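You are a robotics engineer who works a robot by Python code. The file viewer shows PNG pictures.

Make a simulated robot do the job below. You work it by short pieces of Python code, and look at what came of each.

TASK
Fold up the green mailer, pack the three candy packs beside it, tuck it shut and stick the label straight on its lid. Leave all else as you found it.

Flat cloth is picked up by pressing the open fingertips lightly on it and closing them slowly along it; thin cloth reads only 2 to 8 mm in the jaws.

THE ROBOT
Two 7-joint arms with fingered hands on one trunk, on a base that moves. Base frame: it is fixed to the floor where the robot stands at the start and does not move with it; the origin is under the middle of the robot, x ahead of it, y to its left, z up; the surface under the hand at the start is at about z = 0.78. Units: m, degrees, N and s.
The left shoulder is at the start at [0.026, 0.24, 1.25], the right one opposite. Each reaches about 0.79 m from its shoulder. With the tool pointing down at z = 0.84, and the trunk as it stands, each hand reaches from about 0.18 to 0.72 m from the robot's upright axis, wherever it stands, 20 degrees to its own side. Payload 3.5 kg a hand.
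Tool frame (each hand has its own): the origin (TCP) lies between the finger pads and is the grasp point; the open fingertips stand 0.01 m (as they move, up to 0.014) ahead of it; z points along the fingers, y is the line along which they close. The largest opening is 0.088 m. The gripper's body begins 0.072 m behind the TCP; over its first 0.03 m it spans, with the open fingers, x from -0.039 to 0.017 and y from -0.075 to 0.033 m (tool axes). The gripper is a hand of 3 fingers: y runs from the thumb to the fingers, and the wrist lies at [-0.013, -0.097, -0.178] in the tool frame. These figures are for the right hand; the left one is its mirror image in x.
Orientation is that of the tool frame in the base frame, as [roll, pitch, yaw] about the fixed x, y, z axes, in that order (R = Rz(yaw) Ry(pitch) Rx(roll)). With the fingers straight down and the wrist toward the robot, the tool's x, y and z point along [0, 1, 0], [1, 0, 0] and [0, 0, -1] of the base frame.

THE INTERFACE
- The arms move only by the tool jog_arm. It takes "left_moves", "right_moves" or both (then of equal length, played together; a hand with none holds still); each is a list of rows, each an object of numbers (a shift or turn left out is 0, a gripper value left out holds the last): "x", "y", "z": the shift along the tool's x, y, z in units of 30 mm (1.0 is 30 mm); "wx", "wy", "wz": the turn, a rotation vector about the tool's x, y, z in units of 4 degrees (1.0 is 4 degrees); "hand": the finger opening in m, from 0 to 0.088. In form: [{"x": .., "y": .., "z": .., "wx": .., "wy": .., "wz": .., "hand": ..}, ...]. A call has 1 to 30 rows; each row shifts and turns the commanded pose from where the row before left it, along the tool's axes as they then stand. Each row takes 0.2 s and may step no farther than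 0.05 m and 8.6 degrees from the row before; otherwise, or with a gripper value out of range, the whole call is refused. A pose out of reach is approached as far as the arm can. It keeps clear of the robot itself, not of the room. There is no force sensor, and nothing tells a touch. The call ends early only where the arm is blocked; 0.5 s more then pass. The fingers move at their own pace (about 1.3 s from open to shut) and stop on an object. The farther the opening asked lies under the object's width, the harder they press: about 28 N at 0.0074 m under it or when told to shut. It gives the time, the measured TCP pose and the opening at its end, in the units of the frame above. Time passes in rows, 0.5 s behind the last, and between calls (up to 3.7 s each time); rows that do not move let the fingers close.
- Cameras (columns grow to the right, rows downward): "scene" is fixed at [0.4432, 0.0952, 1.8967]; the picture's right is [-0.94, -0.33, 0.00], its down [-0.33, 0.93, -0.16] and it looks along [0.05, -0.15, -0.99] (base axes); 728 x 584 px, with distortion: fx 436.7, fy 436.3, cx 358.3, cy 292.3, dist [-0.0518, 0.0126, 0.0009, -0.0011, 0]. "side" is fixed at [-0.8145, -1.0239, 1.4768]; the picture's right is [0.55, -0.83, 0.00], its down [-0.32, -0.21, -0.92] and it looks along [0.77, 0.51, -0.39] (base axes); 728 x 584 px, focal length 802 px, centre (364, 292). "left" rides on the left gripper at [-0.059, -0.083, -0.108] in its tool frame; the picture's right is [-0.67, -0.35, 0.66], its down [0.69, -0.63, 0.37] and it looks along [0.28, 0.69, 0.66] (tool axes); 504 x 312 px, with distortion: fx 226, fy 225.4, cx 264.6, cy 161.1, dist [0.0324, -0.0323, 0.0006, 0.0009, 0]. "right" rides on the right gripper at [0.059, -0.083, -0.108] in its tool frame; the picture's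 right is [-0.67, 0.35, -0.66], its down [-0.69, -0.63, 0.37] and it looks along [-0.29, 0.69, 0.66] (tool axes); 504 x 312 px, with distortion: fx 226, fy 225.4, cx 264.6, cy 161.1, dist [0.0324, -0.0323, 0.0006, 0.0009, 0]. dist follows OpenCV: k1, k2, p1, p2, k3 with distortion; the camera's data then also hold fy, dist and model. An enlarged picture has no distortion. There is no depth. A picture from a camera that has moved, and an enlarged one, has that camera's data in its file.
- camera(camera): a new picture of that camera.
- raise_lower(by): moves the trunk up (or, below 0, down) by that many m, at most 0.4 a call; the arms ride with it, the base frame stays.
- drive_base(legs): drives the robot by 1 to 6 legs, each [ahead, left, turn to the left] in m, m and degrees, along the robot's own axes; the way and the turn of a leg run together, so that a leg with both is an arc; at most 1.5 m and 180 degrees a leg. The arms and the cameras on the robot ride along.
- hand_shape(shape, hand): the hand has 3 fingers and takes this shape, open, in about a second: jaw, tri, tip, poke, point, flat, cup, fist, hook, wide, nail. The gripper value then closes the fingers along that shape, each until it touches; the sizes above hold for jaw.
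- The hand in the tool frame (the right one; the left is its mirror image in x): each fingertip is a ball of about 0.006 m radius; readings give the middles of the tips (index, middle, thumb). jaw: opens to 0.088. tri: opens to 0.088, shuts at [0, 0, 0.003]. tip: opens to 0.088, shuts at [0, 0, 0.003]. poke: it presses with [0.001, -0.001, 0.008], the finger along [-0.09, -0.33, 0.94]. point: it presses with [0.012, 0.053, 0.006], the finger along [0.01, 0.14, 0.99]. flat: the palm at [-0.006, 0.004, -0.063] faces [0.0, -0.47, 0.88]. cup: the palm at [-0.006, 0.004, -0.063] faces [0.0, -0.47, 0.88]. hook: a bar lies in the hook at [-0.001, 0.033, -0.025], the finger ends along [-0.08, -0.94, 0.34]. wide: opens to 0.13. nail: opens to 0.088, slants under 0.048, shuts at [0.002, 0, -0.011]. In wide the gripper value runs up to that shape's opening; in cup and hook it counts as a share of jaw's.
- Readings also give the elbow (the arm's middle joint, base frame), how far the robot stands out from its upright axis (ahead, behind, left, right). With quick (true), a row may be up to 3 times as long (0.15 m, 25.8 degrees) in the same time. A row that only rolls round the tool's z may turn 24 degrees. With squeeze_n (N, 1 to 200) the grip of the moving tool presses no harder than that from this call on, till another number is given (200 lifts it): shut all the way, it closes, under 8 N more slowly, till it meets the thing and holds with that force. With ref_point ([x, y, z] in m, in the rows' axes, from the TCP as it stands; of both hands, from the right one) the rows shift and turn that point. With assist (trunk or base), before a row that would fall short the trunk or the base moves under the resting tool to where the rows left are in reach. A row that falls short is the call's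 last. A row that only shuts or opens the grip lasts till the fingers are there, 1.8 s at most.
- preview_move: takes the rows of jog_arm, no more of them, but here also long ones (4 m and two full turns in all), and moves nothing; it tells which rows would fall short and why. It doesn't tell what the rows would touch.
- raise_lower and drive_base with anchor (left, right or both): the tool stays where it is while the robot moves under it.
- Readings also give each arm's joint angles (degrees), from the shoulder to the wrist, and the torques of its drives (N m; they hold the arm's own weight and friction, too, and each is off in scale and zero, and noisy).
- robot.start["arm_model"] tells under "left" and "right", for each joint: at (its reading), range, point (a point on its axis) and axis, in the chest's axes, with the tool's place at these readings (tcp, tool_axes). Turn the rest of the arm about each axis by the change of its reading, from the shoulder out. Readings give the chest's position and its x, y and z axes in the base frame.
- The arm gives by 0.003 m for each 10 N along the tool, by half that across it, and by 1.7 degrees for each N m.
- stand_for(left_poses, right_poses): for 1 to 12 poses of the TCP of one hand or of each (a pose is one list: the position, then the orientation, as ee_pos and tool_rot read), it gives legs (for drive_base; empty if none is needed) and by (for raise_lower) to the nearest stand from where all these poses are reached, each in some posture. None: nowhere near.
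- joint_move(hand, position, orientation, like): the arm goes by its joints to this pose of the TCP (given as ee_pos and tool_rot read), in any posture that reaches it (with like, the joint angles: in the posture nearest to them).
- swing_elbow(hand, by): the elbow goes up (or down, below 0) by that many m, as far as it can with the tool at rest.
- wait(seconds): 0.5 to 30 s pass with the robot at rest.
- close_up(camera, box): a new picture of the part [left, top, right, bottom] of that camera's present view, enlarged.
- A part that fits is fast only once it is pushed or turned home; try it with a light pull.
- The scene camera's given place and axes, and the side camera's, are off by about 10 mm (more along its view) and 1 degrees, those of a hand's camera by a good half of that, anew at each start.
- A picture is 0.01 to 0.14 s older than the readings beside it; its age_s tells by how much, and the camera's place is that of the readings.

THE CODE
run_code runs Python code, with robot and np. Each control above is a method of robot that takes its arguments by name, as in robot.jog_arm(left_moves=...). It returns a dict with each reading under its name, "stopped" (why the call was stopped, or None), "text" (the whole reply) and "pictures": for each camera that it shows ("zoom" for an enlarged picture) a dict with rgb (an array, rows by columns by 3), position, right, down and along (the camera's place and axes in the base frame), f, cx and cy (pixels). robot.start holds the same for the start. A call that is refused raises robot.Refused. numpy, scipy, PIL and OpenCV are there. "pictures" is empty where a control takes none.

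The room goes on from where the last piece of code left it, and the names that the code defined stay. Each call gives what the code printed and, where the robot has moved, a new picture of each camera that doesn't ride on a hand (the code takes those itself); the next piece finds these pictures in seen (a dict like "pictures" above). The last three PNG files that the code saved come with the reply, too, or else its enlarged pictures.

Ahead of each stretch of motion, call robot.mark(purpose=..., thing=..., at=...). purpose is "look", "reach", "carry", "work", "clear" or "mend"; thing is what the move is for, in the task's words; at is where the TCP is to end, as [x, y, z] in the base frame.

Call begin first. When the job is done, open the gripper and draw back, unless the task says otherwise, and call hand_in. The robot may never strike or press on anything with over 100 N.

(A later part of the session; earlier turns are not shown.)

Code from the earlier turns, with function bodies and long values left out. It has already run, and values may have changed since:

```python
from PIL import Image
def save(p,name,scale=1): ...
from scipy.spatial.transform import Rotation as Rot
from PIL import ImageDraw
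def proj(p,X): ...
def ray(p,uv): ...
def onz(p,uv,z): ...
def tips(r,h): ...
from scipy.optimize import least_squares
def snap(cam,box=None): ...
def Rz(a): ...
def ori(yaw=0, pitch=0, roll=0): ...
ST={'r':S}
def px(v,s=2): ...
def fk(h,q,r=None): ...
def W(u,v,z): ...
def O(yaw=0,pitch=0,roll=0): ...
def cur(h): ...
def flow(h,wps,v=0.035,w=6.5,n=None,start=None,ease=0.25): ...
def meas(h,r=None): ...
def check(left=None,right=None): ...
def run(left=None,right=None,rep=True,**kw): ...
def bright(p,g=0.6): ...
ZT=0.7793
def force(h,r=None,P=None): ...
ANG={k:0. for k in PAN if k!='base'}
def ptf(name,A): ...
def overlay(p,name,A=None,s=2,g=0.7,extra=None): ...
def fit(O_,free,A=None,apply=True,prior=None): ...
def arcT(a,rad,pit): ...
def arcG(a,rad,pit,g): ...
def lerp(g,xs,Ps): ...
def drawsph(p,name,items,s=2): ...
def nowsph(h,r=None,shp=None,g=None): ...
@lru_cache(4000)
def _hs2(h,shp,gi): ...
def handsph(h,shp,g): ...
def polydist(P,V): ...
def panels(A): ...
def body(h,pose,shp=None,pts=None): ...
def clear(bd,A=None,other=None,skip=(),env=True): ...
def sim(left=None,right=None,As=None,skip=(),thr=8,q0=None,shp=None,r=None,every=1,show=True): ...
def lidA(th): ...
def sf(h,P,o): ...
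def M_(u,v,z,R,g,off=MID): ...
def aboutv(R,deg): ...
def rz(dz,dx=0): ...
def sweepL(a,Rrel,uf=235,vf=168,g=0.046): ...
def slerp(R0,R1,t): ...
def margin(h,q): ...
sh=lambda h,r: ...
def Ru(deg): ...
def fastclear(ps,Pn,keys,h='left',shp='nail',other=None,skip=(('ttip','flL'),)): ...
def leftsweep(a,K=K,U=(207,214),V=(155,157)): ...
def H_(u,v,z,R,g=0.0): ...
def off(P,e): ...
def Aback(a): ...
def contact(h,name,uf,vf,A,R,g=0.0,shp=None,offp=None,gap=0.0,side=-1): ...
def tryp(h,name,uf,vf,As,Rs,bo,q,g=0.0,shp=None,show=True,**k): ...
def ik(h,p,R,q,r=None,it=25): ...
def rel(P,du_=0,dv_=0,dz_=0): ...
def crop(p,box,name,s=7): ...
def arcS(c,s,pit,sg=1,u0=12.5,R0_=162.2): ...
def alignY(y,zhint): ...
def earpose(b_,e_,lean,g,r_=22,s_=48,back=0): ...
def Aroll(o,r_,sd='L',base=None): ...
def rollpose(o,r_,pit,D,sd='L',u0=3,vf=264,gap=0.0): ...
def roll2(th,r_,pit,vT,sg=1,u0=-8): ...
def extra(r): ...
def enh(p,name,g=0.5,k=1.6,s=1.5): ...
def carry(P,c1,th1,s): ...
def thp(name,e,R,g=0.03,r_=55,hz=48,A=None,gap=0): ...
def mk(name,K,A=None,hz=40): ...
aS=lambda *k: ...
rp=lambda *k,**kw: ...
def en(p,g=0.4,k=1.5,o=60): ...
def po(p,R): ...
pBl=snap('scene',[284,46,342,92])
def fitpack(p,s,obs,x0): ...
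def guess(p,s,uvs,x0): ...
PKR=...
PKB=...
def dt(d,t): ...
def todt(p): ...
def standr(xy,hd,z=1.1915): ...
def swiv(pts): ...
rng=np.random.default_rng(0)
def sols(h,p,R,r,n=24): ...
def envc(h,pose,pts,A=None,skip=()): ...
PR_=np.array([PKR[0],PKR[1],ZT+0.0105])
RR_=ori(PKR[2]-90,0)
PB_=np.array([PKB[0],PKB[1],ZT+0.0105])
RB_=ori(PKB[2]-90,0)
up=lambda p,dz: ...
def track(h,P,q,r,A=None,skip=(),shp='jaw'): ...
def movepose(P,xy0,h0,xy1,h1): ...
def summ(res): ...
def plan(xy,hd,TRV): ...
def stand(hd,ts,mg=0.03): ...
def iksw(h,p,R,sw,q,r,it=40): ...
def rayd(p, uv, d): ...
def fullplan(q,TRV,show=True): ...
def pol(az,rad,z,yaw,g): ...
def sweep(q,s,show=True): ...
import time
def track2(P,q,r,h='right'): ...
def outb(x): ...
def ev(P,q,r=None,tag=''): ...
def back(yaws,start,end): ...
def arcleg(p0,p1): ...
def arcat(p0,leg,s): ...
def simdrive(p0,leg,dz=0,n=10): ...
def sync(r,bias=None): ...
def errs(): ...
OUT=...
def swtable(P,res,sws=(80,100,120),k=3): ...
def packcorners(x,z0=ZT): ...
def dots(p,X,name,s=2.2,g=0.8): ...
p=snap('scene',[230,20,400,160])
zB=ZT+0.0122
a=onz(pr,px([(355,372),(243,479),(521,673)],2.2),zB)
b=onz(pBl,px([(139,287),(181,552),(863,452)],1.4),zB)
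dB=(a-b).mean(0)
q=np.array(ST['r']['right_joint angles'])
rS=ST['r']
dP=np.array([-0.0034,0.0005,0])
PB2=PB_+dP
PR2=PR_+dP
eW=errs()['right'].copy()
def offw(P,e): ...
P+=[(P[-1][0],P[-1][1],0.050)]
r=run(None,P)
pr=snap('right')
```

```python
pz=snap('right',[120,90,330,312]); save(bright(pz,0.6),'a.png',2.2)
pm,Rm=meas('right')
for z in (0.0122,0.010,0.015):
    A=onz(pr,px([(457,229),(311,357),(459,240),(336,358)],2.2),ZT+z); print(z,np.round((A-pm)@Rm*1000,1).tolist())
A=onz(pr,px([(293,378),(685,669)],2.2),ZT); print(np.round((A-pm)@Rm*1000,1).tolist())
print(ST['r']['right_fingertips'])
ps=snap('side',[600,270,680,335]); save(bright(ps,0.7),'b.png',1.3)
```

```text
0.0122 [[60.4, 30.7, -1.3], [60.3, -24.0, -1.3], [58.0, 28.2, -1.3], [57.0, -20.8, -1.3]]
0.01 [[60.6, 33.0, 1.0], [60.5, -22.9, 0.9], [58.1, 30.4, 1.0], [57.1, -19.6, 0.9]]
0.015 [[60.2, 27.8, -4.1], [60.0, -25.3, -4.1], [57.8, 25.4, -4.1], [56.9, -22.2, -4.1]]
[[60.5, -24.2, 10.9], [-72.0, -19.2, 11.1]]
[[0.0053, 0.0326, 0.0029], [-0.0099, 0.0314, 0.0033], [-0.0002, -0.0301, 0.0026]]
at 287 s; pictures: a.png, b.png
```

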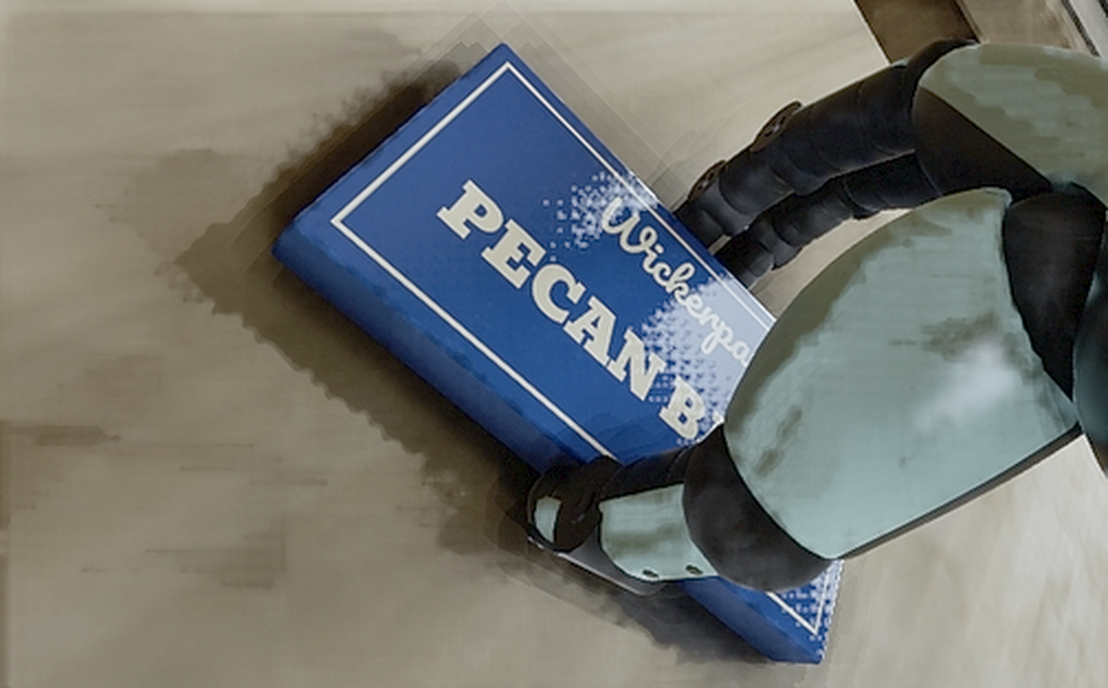

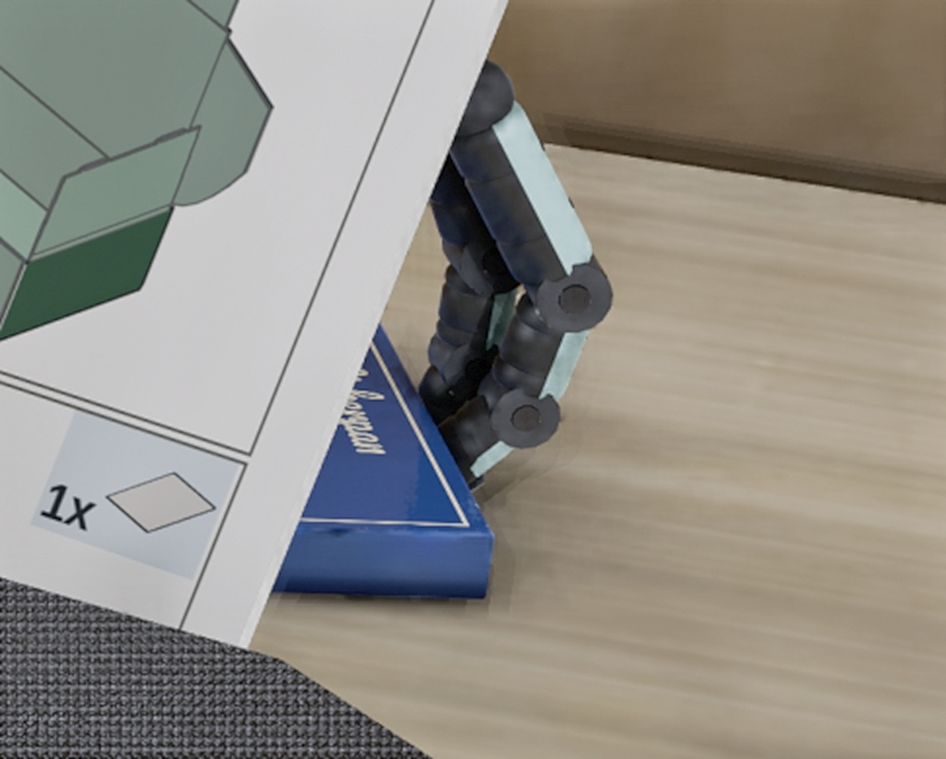

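```python
eW=errs()['right'].copy(); c0=cur('right'); g=0.046
P=[(c0[0],c0[1],g)]+flow('right',offw([(up(PB2,0.028),ori(-59,0),g),(np.array([0.897,-0.50,0.835]),ori(-35,0),g),(up(PR2,0.030),RR_,g)],eW),start=(c0[0],c0[1],g),v=0.035,w=6)
res=track('right',P,np.array(ST['r']['right_joint angles']),ST['r']); print(len(P),summ(res))
if check(None,P):
    robot.mark(purpose='carry',thing='blue candy pack onto the red one, to take both at once',at=up(PR2,0.014).tolist())
    r=run(None,P); print('swivel',swiv(fk('right',r['right_joint angles'])[2]),np.round((meas('right')[0]-PR2)*1000,1),force('right'))
    pr=snap('right'); dots(pr,packcorners(PKR)+dP,'a.png')
    p=snap('scene',[215,40,340,160]); save(bright(p,0.8),'b.png',1.4)
```

```text
18 card 99 env (95.4, 'cam', 'disp') err 0 lim 17 j4 48 j2 96 dq 14 sw [-13, -6, -1, -1, 12, 15] q [-11, 85, -63, 48, 32, 5, 119]
right tcp [ 499.2 -592.7   39.9] err [ 3.3 -1.  -0.1] [0.3 0.  0.2] open 0.0501 tips [[523.8, -574.4, 36.3], [531.1, -586.8, 36.8], [471.0, -607.2, 36.5]]
   q [-4.4, 85.6, -76.3, 46.3, 52.5, 9.4, 103.0] tau [-0.15, 15.22, 0.75, -4.5, 0.14, -0.18, 0.16] elbow [0.6297, -0.5418, 1.2004]
t 291.0 chest [0.0953, -0.6129, 1.2518] base [0.0962, -0.5965, 94.8]
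swivel 7.758733730137285 [-0.4 -0.1 29.4] [-1.6 -1.3  3.5]
at 291 s; pictures: scene, side, a.png, b.png
```

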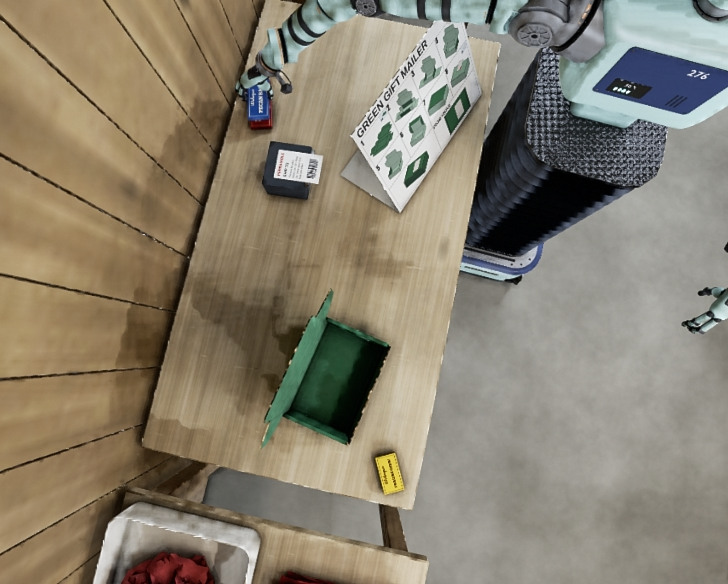

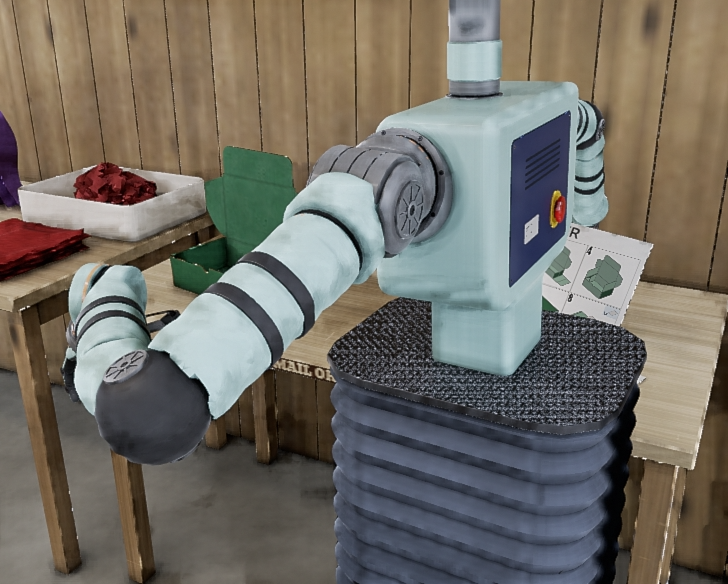

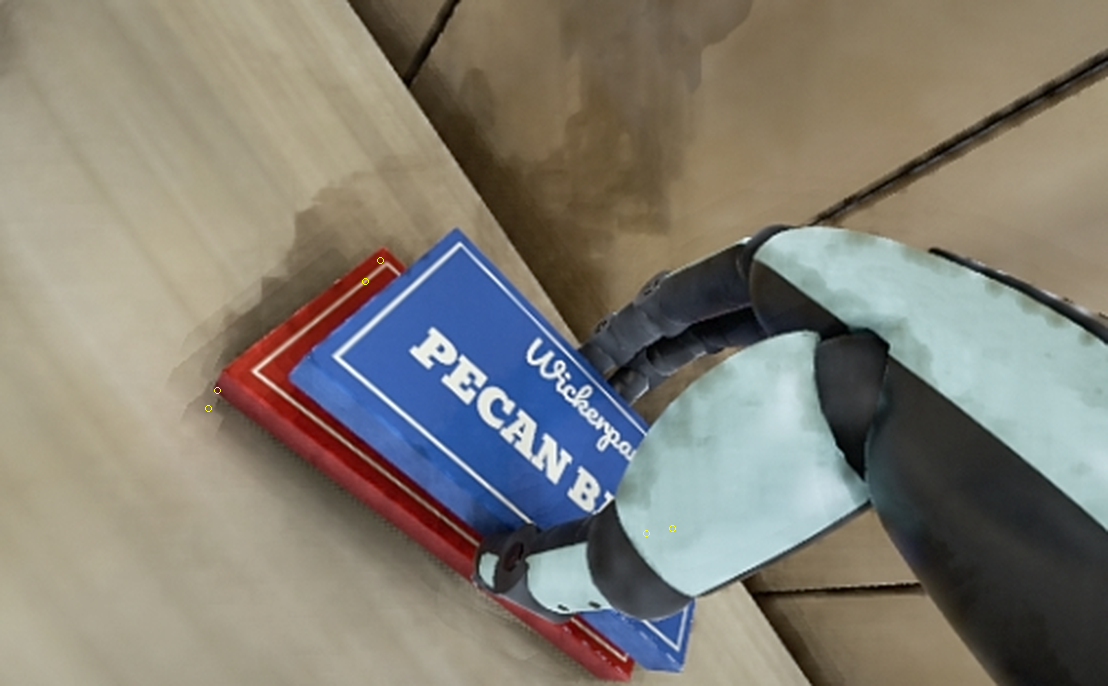

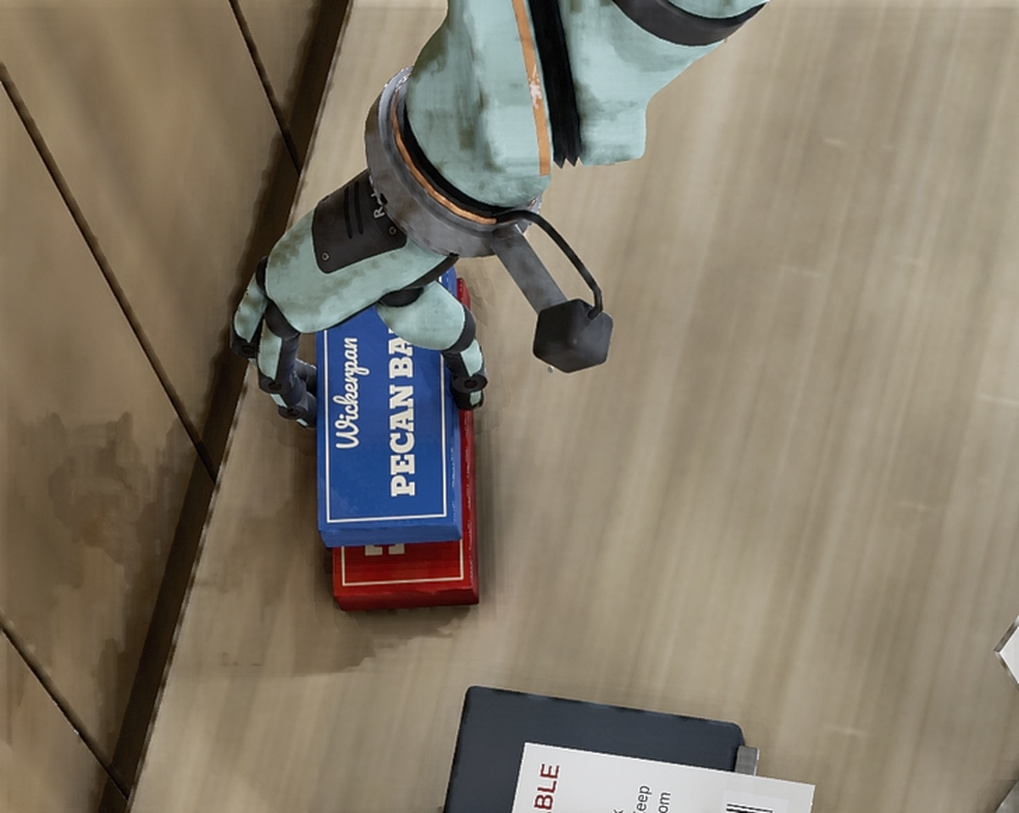

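```python
pm,Rm=meas('right')
A=onz(pr,px([(386,248),(225,374)],2.2),ZT+0.0133); a=(A-pm)@Rm*1000; print('red',np.round(a,1).tolist(),np.round((onz(pr,px([(217,388),(627,682)],2.2),ZT)-pm)@Rm*1000,1).tolist())
B=onz(pr,px([(457,229),(308,358)],2.2),pm[2]+0.0012); print('blue',np.round((B-pm)@Rm*1000,1).tolist(),np.round((onz(pr,px([(290,378),(683,671)],2.2),pm[2]-0.011)-pm)@Rm*1000,1).tolist())
```

```text
red [[71.4, 34.5, 27.0], [71.5, -24.4, 26.9]] [[72.1, -23.4, 40.2], [-80.4, -20.8, 39.4]]
blue [[59.7, 34.1, -0.8], [59.9, -22.4, -0.9]] [[60.3, -22.6, 11.3], [-73.7, -19.0, 10.6]]
at 291 s; pictures: none, as the robot has not moved
```

```python
eW=errs()['right'].copy(); yv=RR_[:,1]; pp=pm*[1,1,0]-0.0005*yv
Z=lambda z,dy=0,g=0.046:(pp+[0,0,ZT+z/1000]+yv*dy/1000-eW,RR_,g)
P=[Z(33),Z(27.5),Z(24.8),Z(24.8),Z(24.8,0,0.072),Z(19,1,0.072),Z(13.5,1.5,0.072),Z(11,1.5,0.072),Z(11,1.5,0.072),Z(11,1.5,0.047)]
robot.mark(purpose='reach',thing='red candy pack with the blue one on it',at=PR2.tolist())
r=run(None,P); print('swivel',swiv(fk('right',r['right_joint angles'])[2]),np.round((tips(r,'right')[:,2]-ZT)*1000,1),r['right_fingertips'],force('right'))
pr=snap('right'); save(bright(pr,0.7),'a.png',2.2)
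p=snap('scene',[215,40,340,160]); save(bright(p,0.8),'b.png',1.4)
```

```text
right tcp [ 499.1 -592.6   10.4] err [ 2.4 -1.4 -0.7] [ 0.4 -0.1  0.2] open 0.0495 tips [[526.7, -572.7, 5.8], [532.5, -585.4, 7.9], [471.2, -606.0, 6.9]]
   q [0.7, 78.3, -84.7, 36.0, 48.3, 12.9, 108.9] tau [0.66, 15.12, 0.44, -4.47, 0.06, -0.12, 0.13] elbow [0.6175, -0.5308, 1.1647]
t 294.7 chest [0.0951, -0.6131, 1.2518] base [0.0962, -0.5965, 94.8]
swivel 3.8162097008730793 [5.8 7.9 6.9] [[0.0051, 0.0336, 0.0047], [-0.0088, 0.033, 0.0026], [0.0009, -0.031, 0.0034]] [-2.3 -1.   3.8]
at 295 s; pictures: scene, side, a.png, b.png
```

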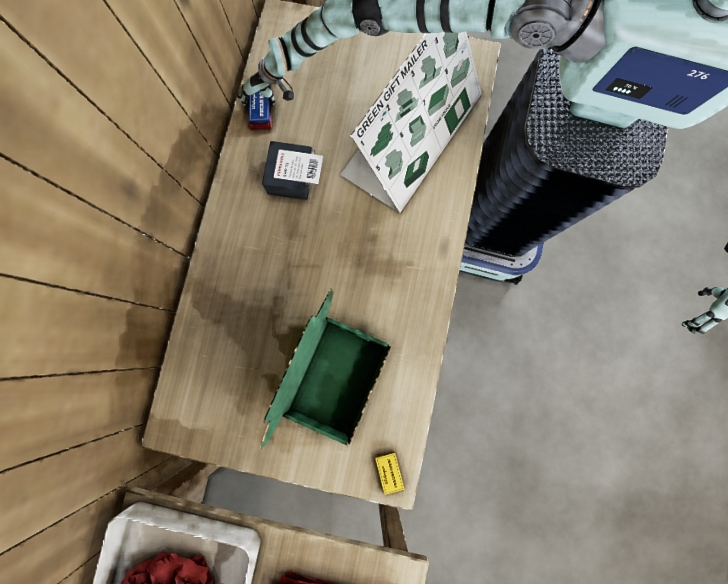

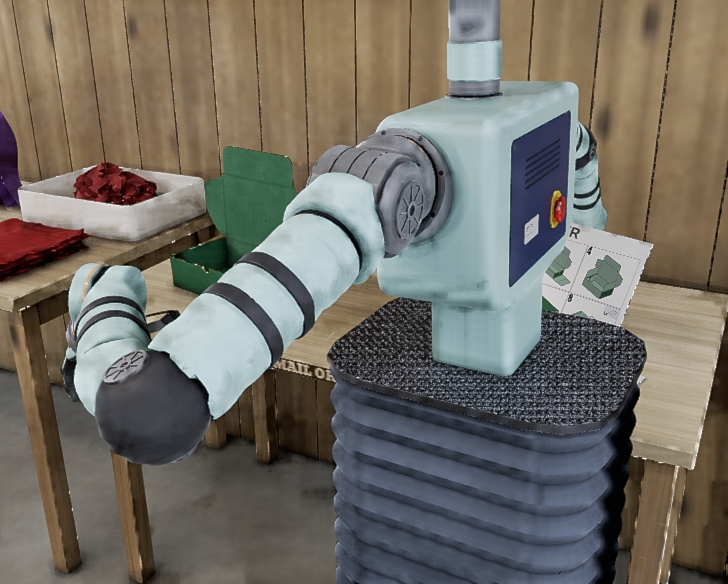

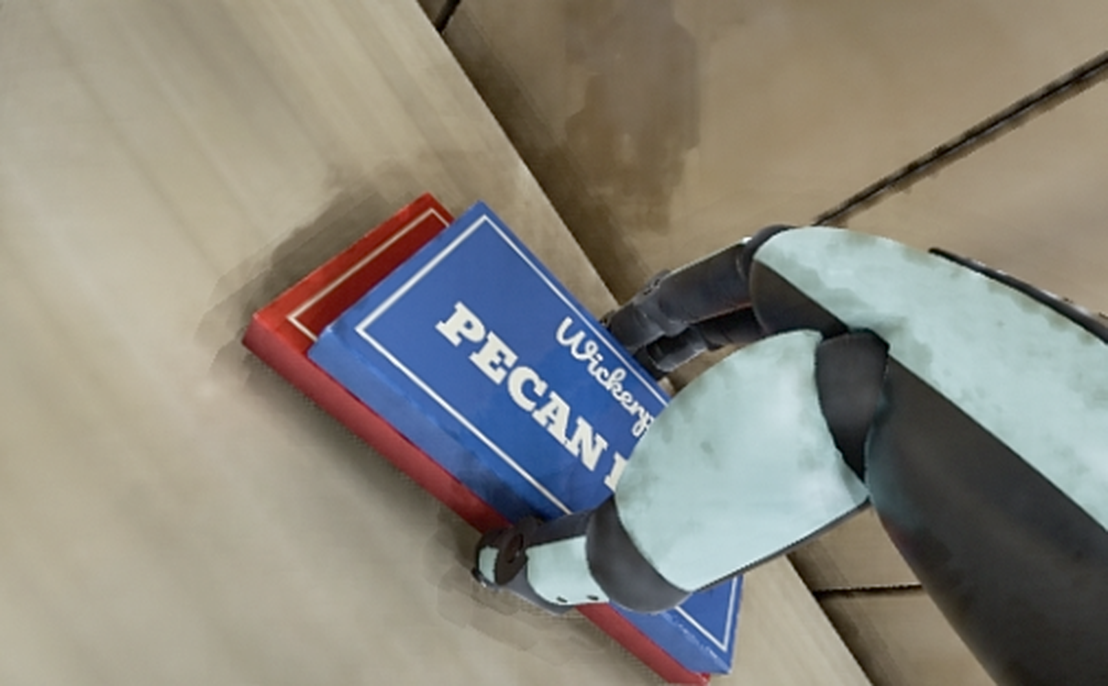

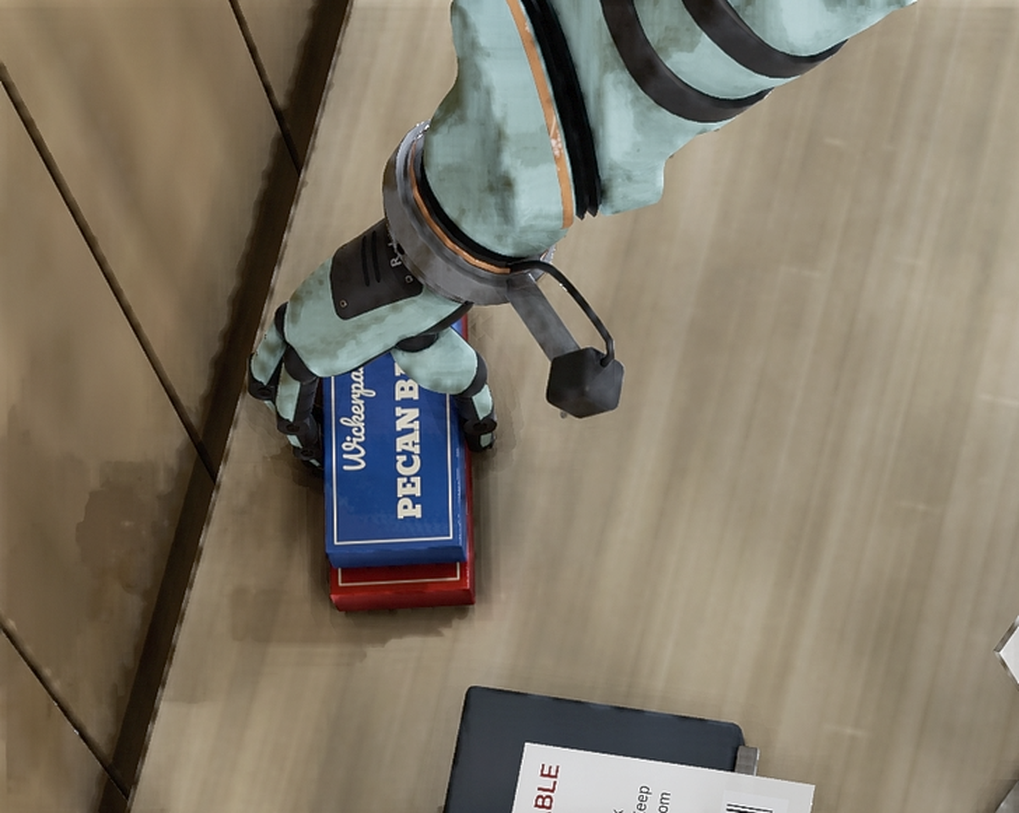

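```python
q=np.array(ST['r']['right_joint angles']); rS=ST['r']; c0=cur('right'); g=0.046; p0=rS['robot x, y, heading']; r00=standr((0,0),0,1.2516)
def backp(x): return flow('right',[(up(c0[0],0.045),c0[1],g),(np.array([0.875,-0.39,0.905]),ori(x[0],0),g),(np.array([x[5],-0.25,0.935]),ori(x[1],0),g),(np.array([0.60,-0.14,0.95]),ori(x[2],0),g),(np.array([0.40,-0.105,0.95]),ori(x[3],0),g),(np.array([0.22,-0.12,0.94]),ori(x[4],0),g)],start=(c0[0],c0[1],g),v=0.04)
def toboxp(e):
    s_=movepose(e,p0[:2],p0[2],(0,0),0); y0=np.degrees(np.arctan2(s_[1][1,1],s_[1][0,1]))
    return s_,flow('right',[(W(-8,-130,135),O(y0*0.5,0),g),(W(8,-30,110),O(0,0),g),(W(12,-20,15),O(0,0),g)],start=s_,v=0.04)
best=[]; t0=time.time()
while time.time()-t0<35:
    d=np.sort(rng.random(4)); yE=rng.uniform(95,180); x=np.r_[22+(yE-22)*d*rng.uniform(0.8,1),yE,rng.uniform(0.76,0.84)]
    P=backp(x); q2,o=track2(P,q,rS); s_,P2=toboxp(P[-1]); q3,o2=track2(P2,q2,r00)
    sc=min(o['lim'],o2['lim'],25)-3*max(0,o['dq']-10)-3*max(0,o2['dq']-10)-10*(o['e']+o2['e'])-0.5*(len(P)+len(P2))-max(0,70-o['c']); best.append((sc,x,o,o2,q2,q3,len(P),len(P2)))
best.sort(key=lambda b:-b[0]); print(len(best))
for b in best[:5]: print(round(b[0]),np.round(b[1],2).tolist(),[{k:round(v) for k,v in a.items() if k!='cs'} for a in b[2:4]],np.round(b[4]).tolist(),np.round(b[5]).tolist(),b[6:])
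```

```text
94
-247 [33.94, 42.01, 61.32, 91.15, 178.36, 0.82] [{'c': 66, 'lim': 32, 'dq': 13, 'e': 0, 'sw': 101}, {'c': 138, 'lim': 1, 'dq': 20, 'e': 17, 'sw': 101}] [51.0, 53.0, -54.0, 91.0, 116.0, -69.0, -30.0] [67.0, -22.0, -88.0, 19.0, 48.0, -62.0, 105.0] (38, 19)
-249 [36.16, 50.69, 63.0, 65.3, 97.57, 0.78] [{'c': 47, 'lim': 29, 'dq': 12, 'e': 0, 'sw': 110}, {'c': 159, 'lim': 1, 'dq': 18, 'e': 17, 'sw': 100}] [42.0, 49.0, -52.0, 114.0, 56.0, -92.0, 91.0] [67.0, -22.0, -88.0, 19.0, 49.0, -62.0, 105.0] (27, 12)
-253 [32.67, 44.62, 46.26, 58.96, 98.35, 0.8] [{'c': 43, 'lim': 29, 'dq': 12, 'e': 0, 'sw': 111}, {'c': 160, 'lim': 1, 'dq': 18, 'e': 17, 'sw': 100}] [42.0, 48.0, -51.0, 114.0, 56.0, -92.0, 89.0] [67.0, -22.0, -88.0, 19.0, 49.0, -62.0, 105.0] (29, 12)
-255 [24.27, 48.67, 59.4, 118.52, 148.29, 0.79] [{'c': 60, 'lim': 35, 'dq': 13, 'e': 0, 'sw': 103}, {'c': 164, 'lim': 1, 'dq': 23, 'e': 17, 'sw': 101}] [44.0, 56.0, -50.0, 104.0, 85.0, -60.0, 12.0] [67.0, -22.0, -87.0, 19.0, 48.0, -63.0, 105.0] (32, 14)
-256 [30.58, 37.99, 44.56, 96.41, 113.8, 0.82] [{'c': 48, 'lim': 30, 'dq': 12, 'e': 0, 'sw': 109}, {'c': 167, 'lim': 1, 'dq': 20, 'e': 17, 'sw': 100}] [41.0, 52.0, -50.0, 113.0, 59.0, -78.0, 67.0] [67.0, -22.0, -88.0, 19.0, 48.0, -62.0, 105.0] (31, 12)
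at 295 s; pictures: none, as the robot has not moved
```

```python
A_ST=np.array([-0.003,0.075,0.0]); r00=standr(A_ST[:2],0,1.2516)
def toboxp(e):
    s_=movepose(e,p0[:2],p0[2],A_ST[:2],0); y0=np.degrees(np.arctan2(s_[1][1,1],s_[1][0,1]))
    return s_,flow('right',[(W(-8,-110,135),O(y0*0.5,0),g),(W(8,-30,110),O(0,0),g),(W(12,-20,15),O(0,0),g)],start=s_,v=0.04)
best=[]; t0=time.time()
while time.time()-t0<35:
    d=np.sort(rng.random(4)); yE=rng.uniform(95,160); x=np.r_[22+(yE-22)*d*rng.uniform(0.8,1),yE,rng.uniform(0.76,0.84)]
    P=backp(x); q2,o=track2(P,q,rS); s_,P2=toboxp(P[-1]); q3,o2=track2(P2,q2,r00)
    sc=min(o['lim'],o2['lim'],15)-3*max(0,o['dq']-10)-3*max(0,o2['dq']-12)-10*(o['e']+o2['e'])-0.5*(len(P)+len(P2))-max(0,70-o['c']); best.append((sc,x,o,o2,q2,q3,len(P),len(P2)))
best.sort(key=lambda b:-b[0]); print(len(best))
for b in best[:6]: print(round(b[0]),np.round(b[1],2).tolist(),[{k:round(v) for k,v in a.items() if k!='cs'} for a in b[2:4]],np.round(b[4]).tolist(),np.round(b[5]).tolist(),b[6:])
P=backp(best[0][1]); res=track('right',P,q,rS,ANG); swtable(P,res,k=2)
```

```text
107
-27 [40.64, 47.91, 72.61, 108.15, 134.16, 0.78] [{'c': 61, 'lim': 34, 'dq': 12, 'e': 0, 'sw': 97}, {'c': 234, 'lim': 21, 'dq': 13, 'e': 0, 'sw': 120}] [48.0, 59.0, -59.0, 109.0, 70.0, -58.0, 38.0] [54.0, -2.0, -72.0, 55.0, 34.0, -80.0, 108.0] (28, 11)
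-34 [25.54, 26.76, 50.68, 127.08, 151.09, 0.83] [{'c': 66, 'lim': 33, 'dq': 15, 'e': 0, 'sw': 103}, {'c': 215, 'lim': 20, 'dq': 13, 'e': 0, 'sw': 128}] [44.0, 56.0, -51.0, 103.0, 88.0, -60.0, 7.0] [51.0, -3.0, -66.0, 55.0, 29.0, -81.0, 104.0] (35, 14)
-34 [47.53, 53.42, 57.81, 66.73, 97.24, 0.76] [{'c': 49, 'lim': 29, 'dq': 12, 'e': 0, 'sw': 110}, {'c': 229, 'lim': 21, 'dq': 11, 'e': 0, 'sw': 119}] [43.0, 49.0, -52.0, 115.0, 56.0, -92.0, 92.0] [55.0, -2.0, -73.0, 55.0, 35.0, -80.0, 109.0] (28, 11)
-37 [23.26, 31.57, 42.86, 87.92, 131.87, 0.78] [{'c': 50, 'lim': 31, 'dq': 13, 'e': 0, 'sw': 106}, {'c': 235, 'lim': 20, 'dq': 12, 'e': 0, 'sw': 127}] [41.0, 54.0, -49.0, 109.0, 69.0, -66.0, 39.0] [51.0, -3.0, -67.0, 55.0, 30.0, -81.0, 105.0] (32, 11)
-37 [32.81, 42.41, 51.4, 78.76, 97.86, 0.82] [{'c': 49, 'lim': 29, 'dq': 13, 'e': 0, 'sw': 110}, {'c': 229, 'lim': 21, 'dq': 11, 'e': 0, 'sw': 119}] [42.0, 49.0, -52.0, 114.0, 56.0, -92.0, 90.0] [55.0, -2.0, -73.0, 55.0, 35.0, -80.0, 108.0] (27, 11)
-38 [29.28, 52.96, 97.8, 105.2, 122.95, 0.78] [{'c': 51, 'lim': 31, 'dq': 12, 'e': 0, 'sw': 107}, {'c': 239, 'lim': 20, 'dq': 13, 'e': 0, 'sw': 126}] [41.0, 53.0, -49.0, 112.0, 63.0, -71.0, 53.0] [52.0, -3.0, -68.0, 55.0, 31.0, -81.0, 105.0] (29, 10)
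0 [ 0.91 -0.46  0.82] sw 10 q [-5, 86, -74, 48, 54, 7, 101] (104.0, 'cam', 'disp') | 80:60 100:38 120:8
2 [ 0.91 -0.45  0.86] sw 12 q [-15, 94, -63, 58, 57, 8, 93] (126.4, 'ttip', 'disp') | 80:80 100:52 120:20
4 [ 0.89 -0.41  0.9 ] sw 14 q [-21, 101, -53, 67, 60, 9, 83] (91.7, 'itip', 'disp') | 80:98 100:63 120:28
6 [ 0.86 -0.36  0.91] sw 18 q [-20, 106, -50, 74, 61, 6, 80] (66.5, 'ttip', 'disp') | 80:107 100:68 120:30
8 [ 0.82 -0.3   0.93] sw 28 q [2, 107, -62, 80, 69, -5, 74] (65.8, 'ttip', 'label') | 80:95 100:71 120:27
10 [ 0.77 -0.24  0.94] sw 39 q [8, 106, -56, 85, 67, -17, 76] (69.5, 'cam', 'card') | 80:69 100:69 120:23
12 [ 0.7  -0.19  0.94] sw 50 q [14, 103, -52, 92, 66, -26, 74] (62.1, 'wrist', 'card') | 80:62 100:58 120:17
14 [ 0.63 -0.15  0.95] sw 61 q [20, 99, -49, 98, 64, -36, 72] (68.3, 'wrist', 'card') | 80:64 100:47 120:8
16 [ 0.55 -0.13  0.95] sw 68 q [25, 93, -49, 103, 64, -40, 66] (74.3, 'index', 'flR') | 80:75 100:51 120:-2
18 [ 0.48 -0.11  0.95] sw 76 q [30, 87, -49, 106, 66, -44, 57] (70.7, 'middle', 'flR') | 80:92 100:54 120:-9
20 [ 0.42 -0.11  0.95] sw 82 q [35, 81, -51, 108, 69, -47, 50] (103.0, 'fore', 'card') | 80:107 100:55 120:-11
22 [ 0.36 -0.11  0.95] sw 87 q [40, 75, -53, 110, 70, -51, 45] (99.3, 'fore', 'card') | 80:118 100:57 120:-6
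24 [ 0.3  -0.11  0.95] sw 91 q [43, 69, -55, 110, 70, -54, 42] (88.8, 'fore', 'card') | 80:128 100:58 120:8
26 [ 0.25 -0.12  0.94] sw 95 q [47, 62, -57, 110, 70, -56, 40] (81.5, 'fore', 'card') | 80:137 100:66 120:29
at 295 s; pictures: none, as the robot has not moved
```

```python
BK=P
if check(None,BK):
    robot.mark(purpose='carry',thing='red and blue candy packs to the mailer',at=W(12,-20,14).tolist())
    r=run(None,BK[:13]); print('swivel',swiv(fk('right',r['right_joint angles'])[2]),'pred',res[12][2],force('right'))
    pr=snap('right'); save(bright(pr,0.7),'a.png',2.2); prL2=pr
    res2=track('right',BK[13:],np.array(r['right_joint angles']),r,ANG); print(summ(res2))
```

```text
right tcp [ 268.8 -342.7  164. ] err [ 4.2 -0.3 -1.4] [ 0.1 -0.2 -0.1] open 0.0496 tips [[278.7, -311.5, 160.6], [291.2, -317.9, 161.1], [255.4, -372.3, 162.1]]
   q [67.3, 104.9, -112.6, 92.0, 56.8, -18.5, 82.1] tau [6.72, 7.23, 5.41, -2.18, 0.01, -0.12, 0.1] elbow [0.6174, -0.4807, 1.3244]
t 298.2 chest [0.0936, -0.6101, 1.2515] base [0.0962, -0.5965, 94.8]
swivel 41.87843098740434 pred 49.892878863567695 [-0.3 -1.2  4.4]
card 61 env (61.1, 'wrist', 'card') err 0 lim 33 j4 96 j2 103 dq 4 sw [45, 53, 58, 61, 62] q [84, 63, -107, 110, 55, -29, 62]
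at 298 s; pictures: scene, side, a.png
```

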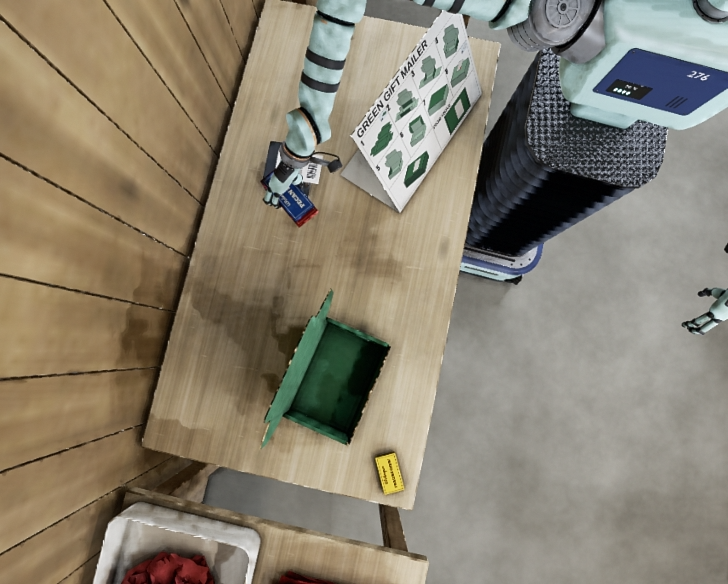

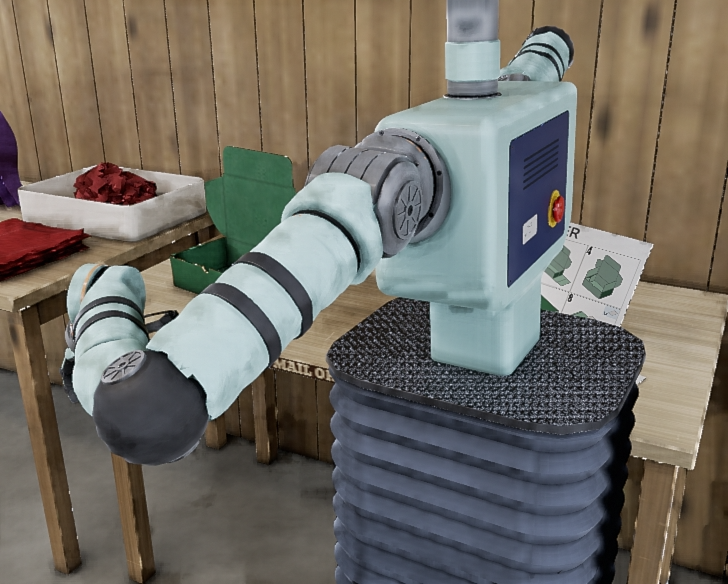

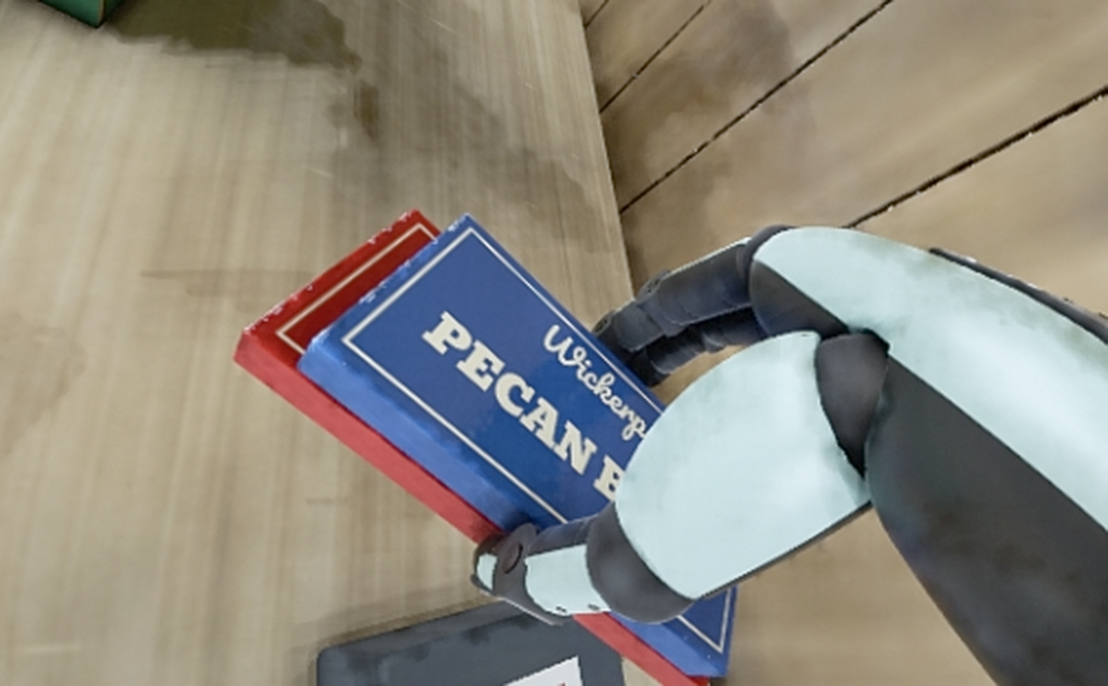

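```python
pr=snap('right'); save(bright(pr,0.7),'a.png',2.2)
pz=snap('right',[190,215,270,285]); save(bright(pz,0.6),'b.png',1.8)
p=snap('scene',[250,160,330,235]); save(bright(p,0.7),'c.png',1.3)
print(ST['r']['right_fingertips'],np.abs(pr['rgb'].astype(int)-prL2['rgb']).mean())
```

```text
[[0.0045, 0.0324, 0.0035], [-0.0095, 0.032, 0.003], [-0.0007, -0.0325, 0.0018]] 6.815902269027269
at 298 s; pictures: a.png, b.png, c.png
```

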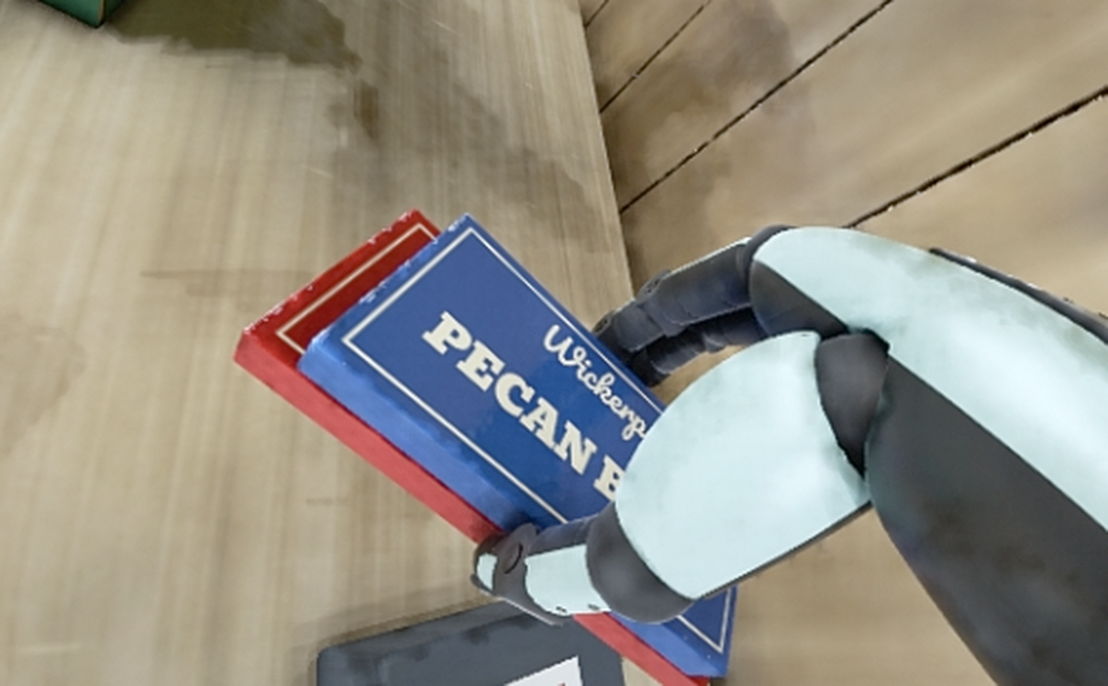

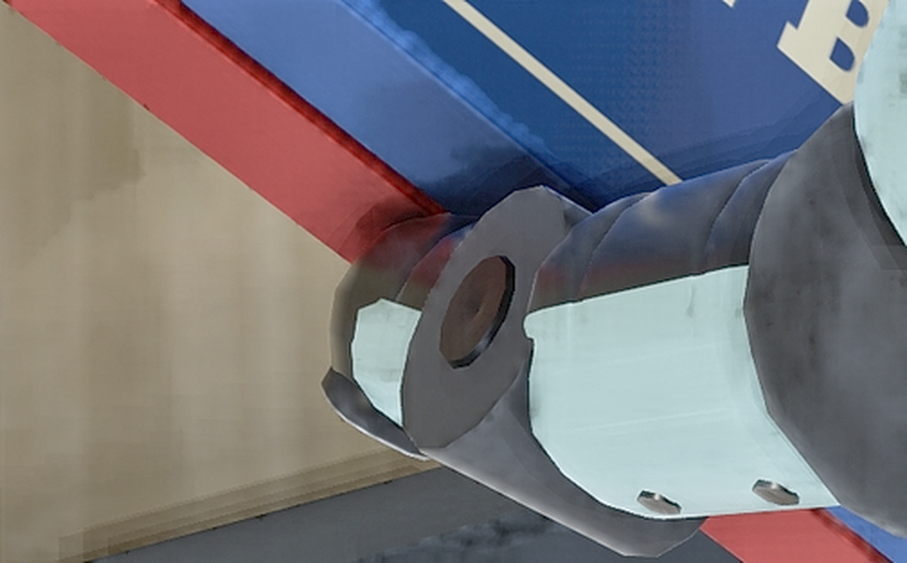

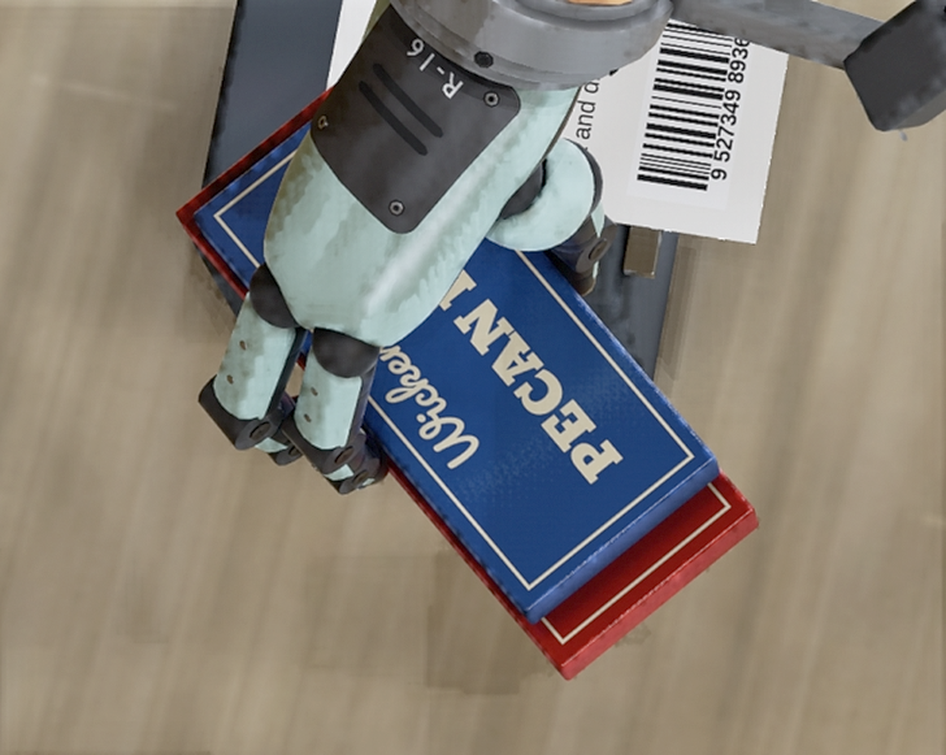

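```python
pm,Rm=meas('right')
def toolpt(p,uv,zt):
    o=(np.array(p['position'])-pm)@Rm; d=ray(p,uv)[0]@Rm; return o+d*(zt-o[2])/d[2]
old=[((429,193),-0.0029),((253,315),-0.0029),((241,340),0.0104),((480,200),-0.0151),((483,213),-0.0151),((357,329),-0.0151),((727,648),-0.0151),((728,674),-0.0029)]
new=[(415,209),(243,331),(233,358),(467,213),(469,226),(343,338),(721,652),(724,680)]
X=np.array([toolpt(pr,px(uv,2.2),z) for uv,z in old]); print(np.round(X*1000,1).tolist())
def rs(x): return (proj(pr,pm+(X@Rot.from_rotvec(x[3:]).as_matrix().T+x[:3])@Rm.T)-px(new,2.2)).ravel()
so=least_squares(rs,np.zeros(6)); print(np.round(so.x[:3]*1000,1),np.round(np.degrees(so.x[3:]),1),np.round(so.fun,1))
print('tau',ST['r']['right_joint torques'])
```

```text
[[69.7, 30.7, -2.9], [70.6, -25.7, -2.9], [70.8, -25.1, 10.4], [59.0, 29.3, -15.1], [56.2, 26.6, -15.1], [55.9, -21.2, -15.1], [-57.5, -21.4, -15.1], [-74.8, -20.1, -2.9]]
[-0.1 -1.4  3.5] [ 1.3 -1.8  0.1] [ 0.7 -0.  -0.2 -0.5 -0.3 -1.2 -0.6  0.5 -0.1  0.3  0.2  1.3  0.1 -0.1
  0.4 -0.3]
tau [6.72, 7.23, 5.41, -2.18, 0.01, -0.12, 0.1]
at 298 s; pictures: none, as the robot has not moved
```

```python
za=snap('right',[90,80,240,180]); ST['r']=robot.wait(seconds=1.0); zb=snap('right',[90,80,240,180])
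def shift_between(za,zb):
    f=lambda p:((p['rgb'][...,0].astype(int)-p['rgb'][...,1]>50)|(p['rgb'][...,2].astype(int)-p['rgb'][...,0]>50)).astype(np.float32)
    a,b=f(za),f(zb); ya,xa=np.nonzero(a); yb,xb=np.nonzero(b); return xb.min()-xa.min(),yb.min()-ya.min(),a.shape,a.sum(),b.sum()
print(shift_between(za,zb),ST['r']['right_gripper_width'])
Image.fromarray(np.vstack([za['rgb'],zb['rgb']])).save('a.png')
```

```text
(np.int64(0), np.int64(-2), (313, 504), np.float32(68735.0), np.float32(70565.0)) 0.0507
at 299 s; pictures: scene, side, a.png
```

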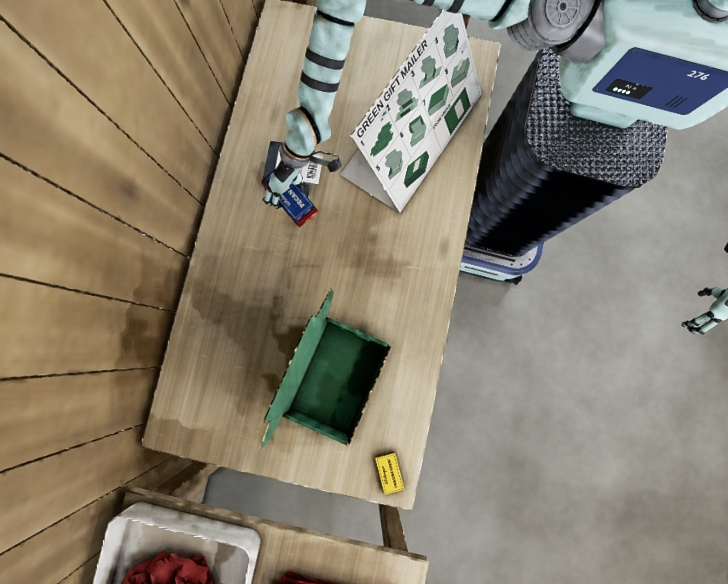

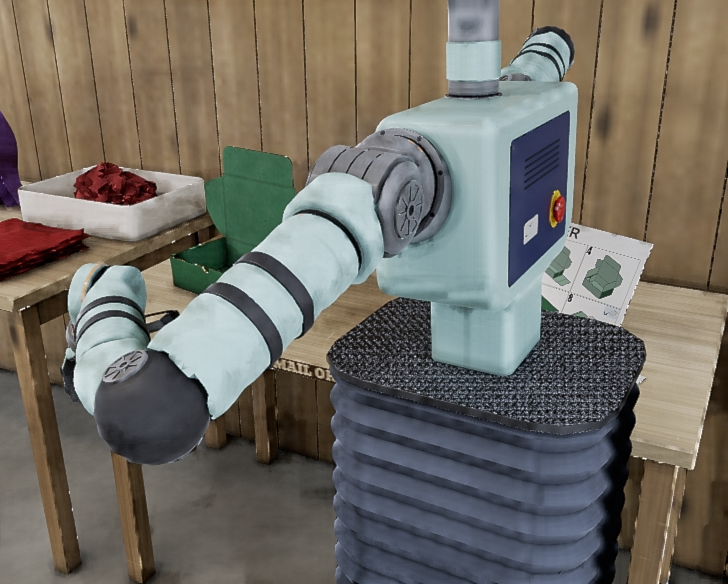

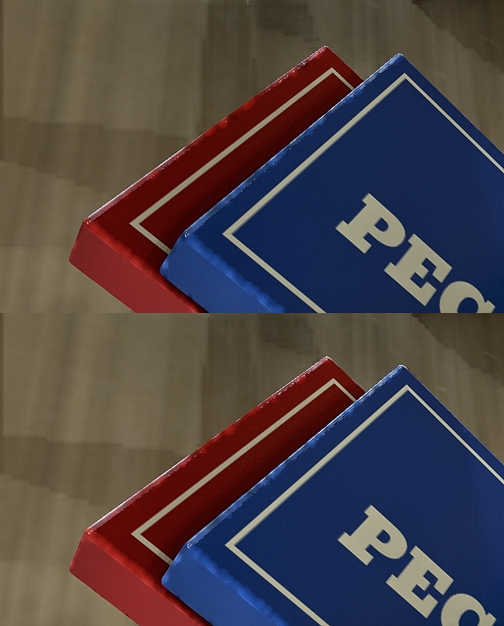

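```python
r=run(None,BK[13:]); print('swivel',swiv(fk('right',r['right_joint angles'])[2]))
zc=snap('right',[90,80,240,180]); print(shift_between(zb,zc))
p0=r['robot x, y, heading']; leg=arcleg(p0,A_ST); print(leg); simdrive(p0,leg)
```

```text
right tcp [-220.6 -318.4  162.7] err [ 3.2 -1.9  2. ] [-0.1  0.2  0. ] open 0.0493 tips [[-248.1, -300.7, 159.3], [-238.3, -290.4, 158.9], [-195.9, -339.5, 159.4]]
   q [83.2, 64.3, -105.8, 110.9, 54.9, -29.4, 60.6] tau [13.35, 3.91, 6.24, -0.22, -0.09, 0.15, 0.11] elbow [0.5095, -0.2966, 1.2848]
t 303.4 chest [0.0925, -0.6109, 1.2525] base [0.0962, -0.5965, 94.8]
swivel 62.88695325153878
(np.int64(0), np.int64(2), (313, 504), np.float32(70565.0), np.float32(54693.0))
[0.48005832240243435, 0.5928959880788517, -94.8]
0.0 [ 0.1 -0.6 94.8] skirt 37 l (162.2, 'mtip', 'table') ymax -0.18 r (151.0, 'mtip', 'table') ymax -0.08
0.1 [ 4.000e-02 -5.500e-01  8.532e+01] skirt 77 l (162.2, 'mtip', 'table') ymax -0.08 r (151.0, 'mtip', 'table') ymax -0.06
0.2 [-1.000e-02 -4.900e-01  7.584e+01] skirt 109 l (162.2, 'mtip', 'table') ymax 0.01 r (151.0, 'mtip', 'table') ymax -0.04
0.3 [-5.000e-02 -4.300e-01  6.636e+01] skirt 134 l (162.2, 'mtip', 'table') ymax 0.10 r (146.1, 'mtip', 'front') ymax -0.02
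0.4 [-0.08 -0.36 56.88] skirt 150 l (162.2, 'mtip', 'table') ymax 0.19 r (124.3, 'mtip', 'front') ymax -0.01
0.5 [-0.1  -0.28 47.4 ] skirt 156 l (162.2, 'mtip', 'table') ymax 0.26 r (109.4, 'mtip', 'outR') ymax -0.01
0.6 [-0.11 -0.21 37.92] skirt 153 l (162.2, 'mtip', 'table') ymax 0.32 r (104.9, 'itip', 'outR') ymax -0.01
0.7 [-0.1  -0.13 28.44] skirt 140 l (162.2, 'mtip', 'table') ymax 0.41 r (105.4, 'itip', 'outR') ymax -0.01
0.8 [-0.08 -0.06 18.96] skirt 118 l (144.6, 'mtip', 'yellow') ymax 0.51 r (89.4, 'middle', 'flR') ymax -0.02
0.9 [-0.05  0.01  9.48] skirt 88 l (127.4, 'itip', 'front') ymax 0.59 r (70.9, 'middle', 'flR') ymax -0.04
1.0 [-0.    0.08  0.  ] skirt 34 l (106.9, 'itip', 'outL') ymax 0.65 r (65.8, 'index', 'flR') ymax -0.06
at 303 s; pictures: scene, side, 573_zoom.png
```

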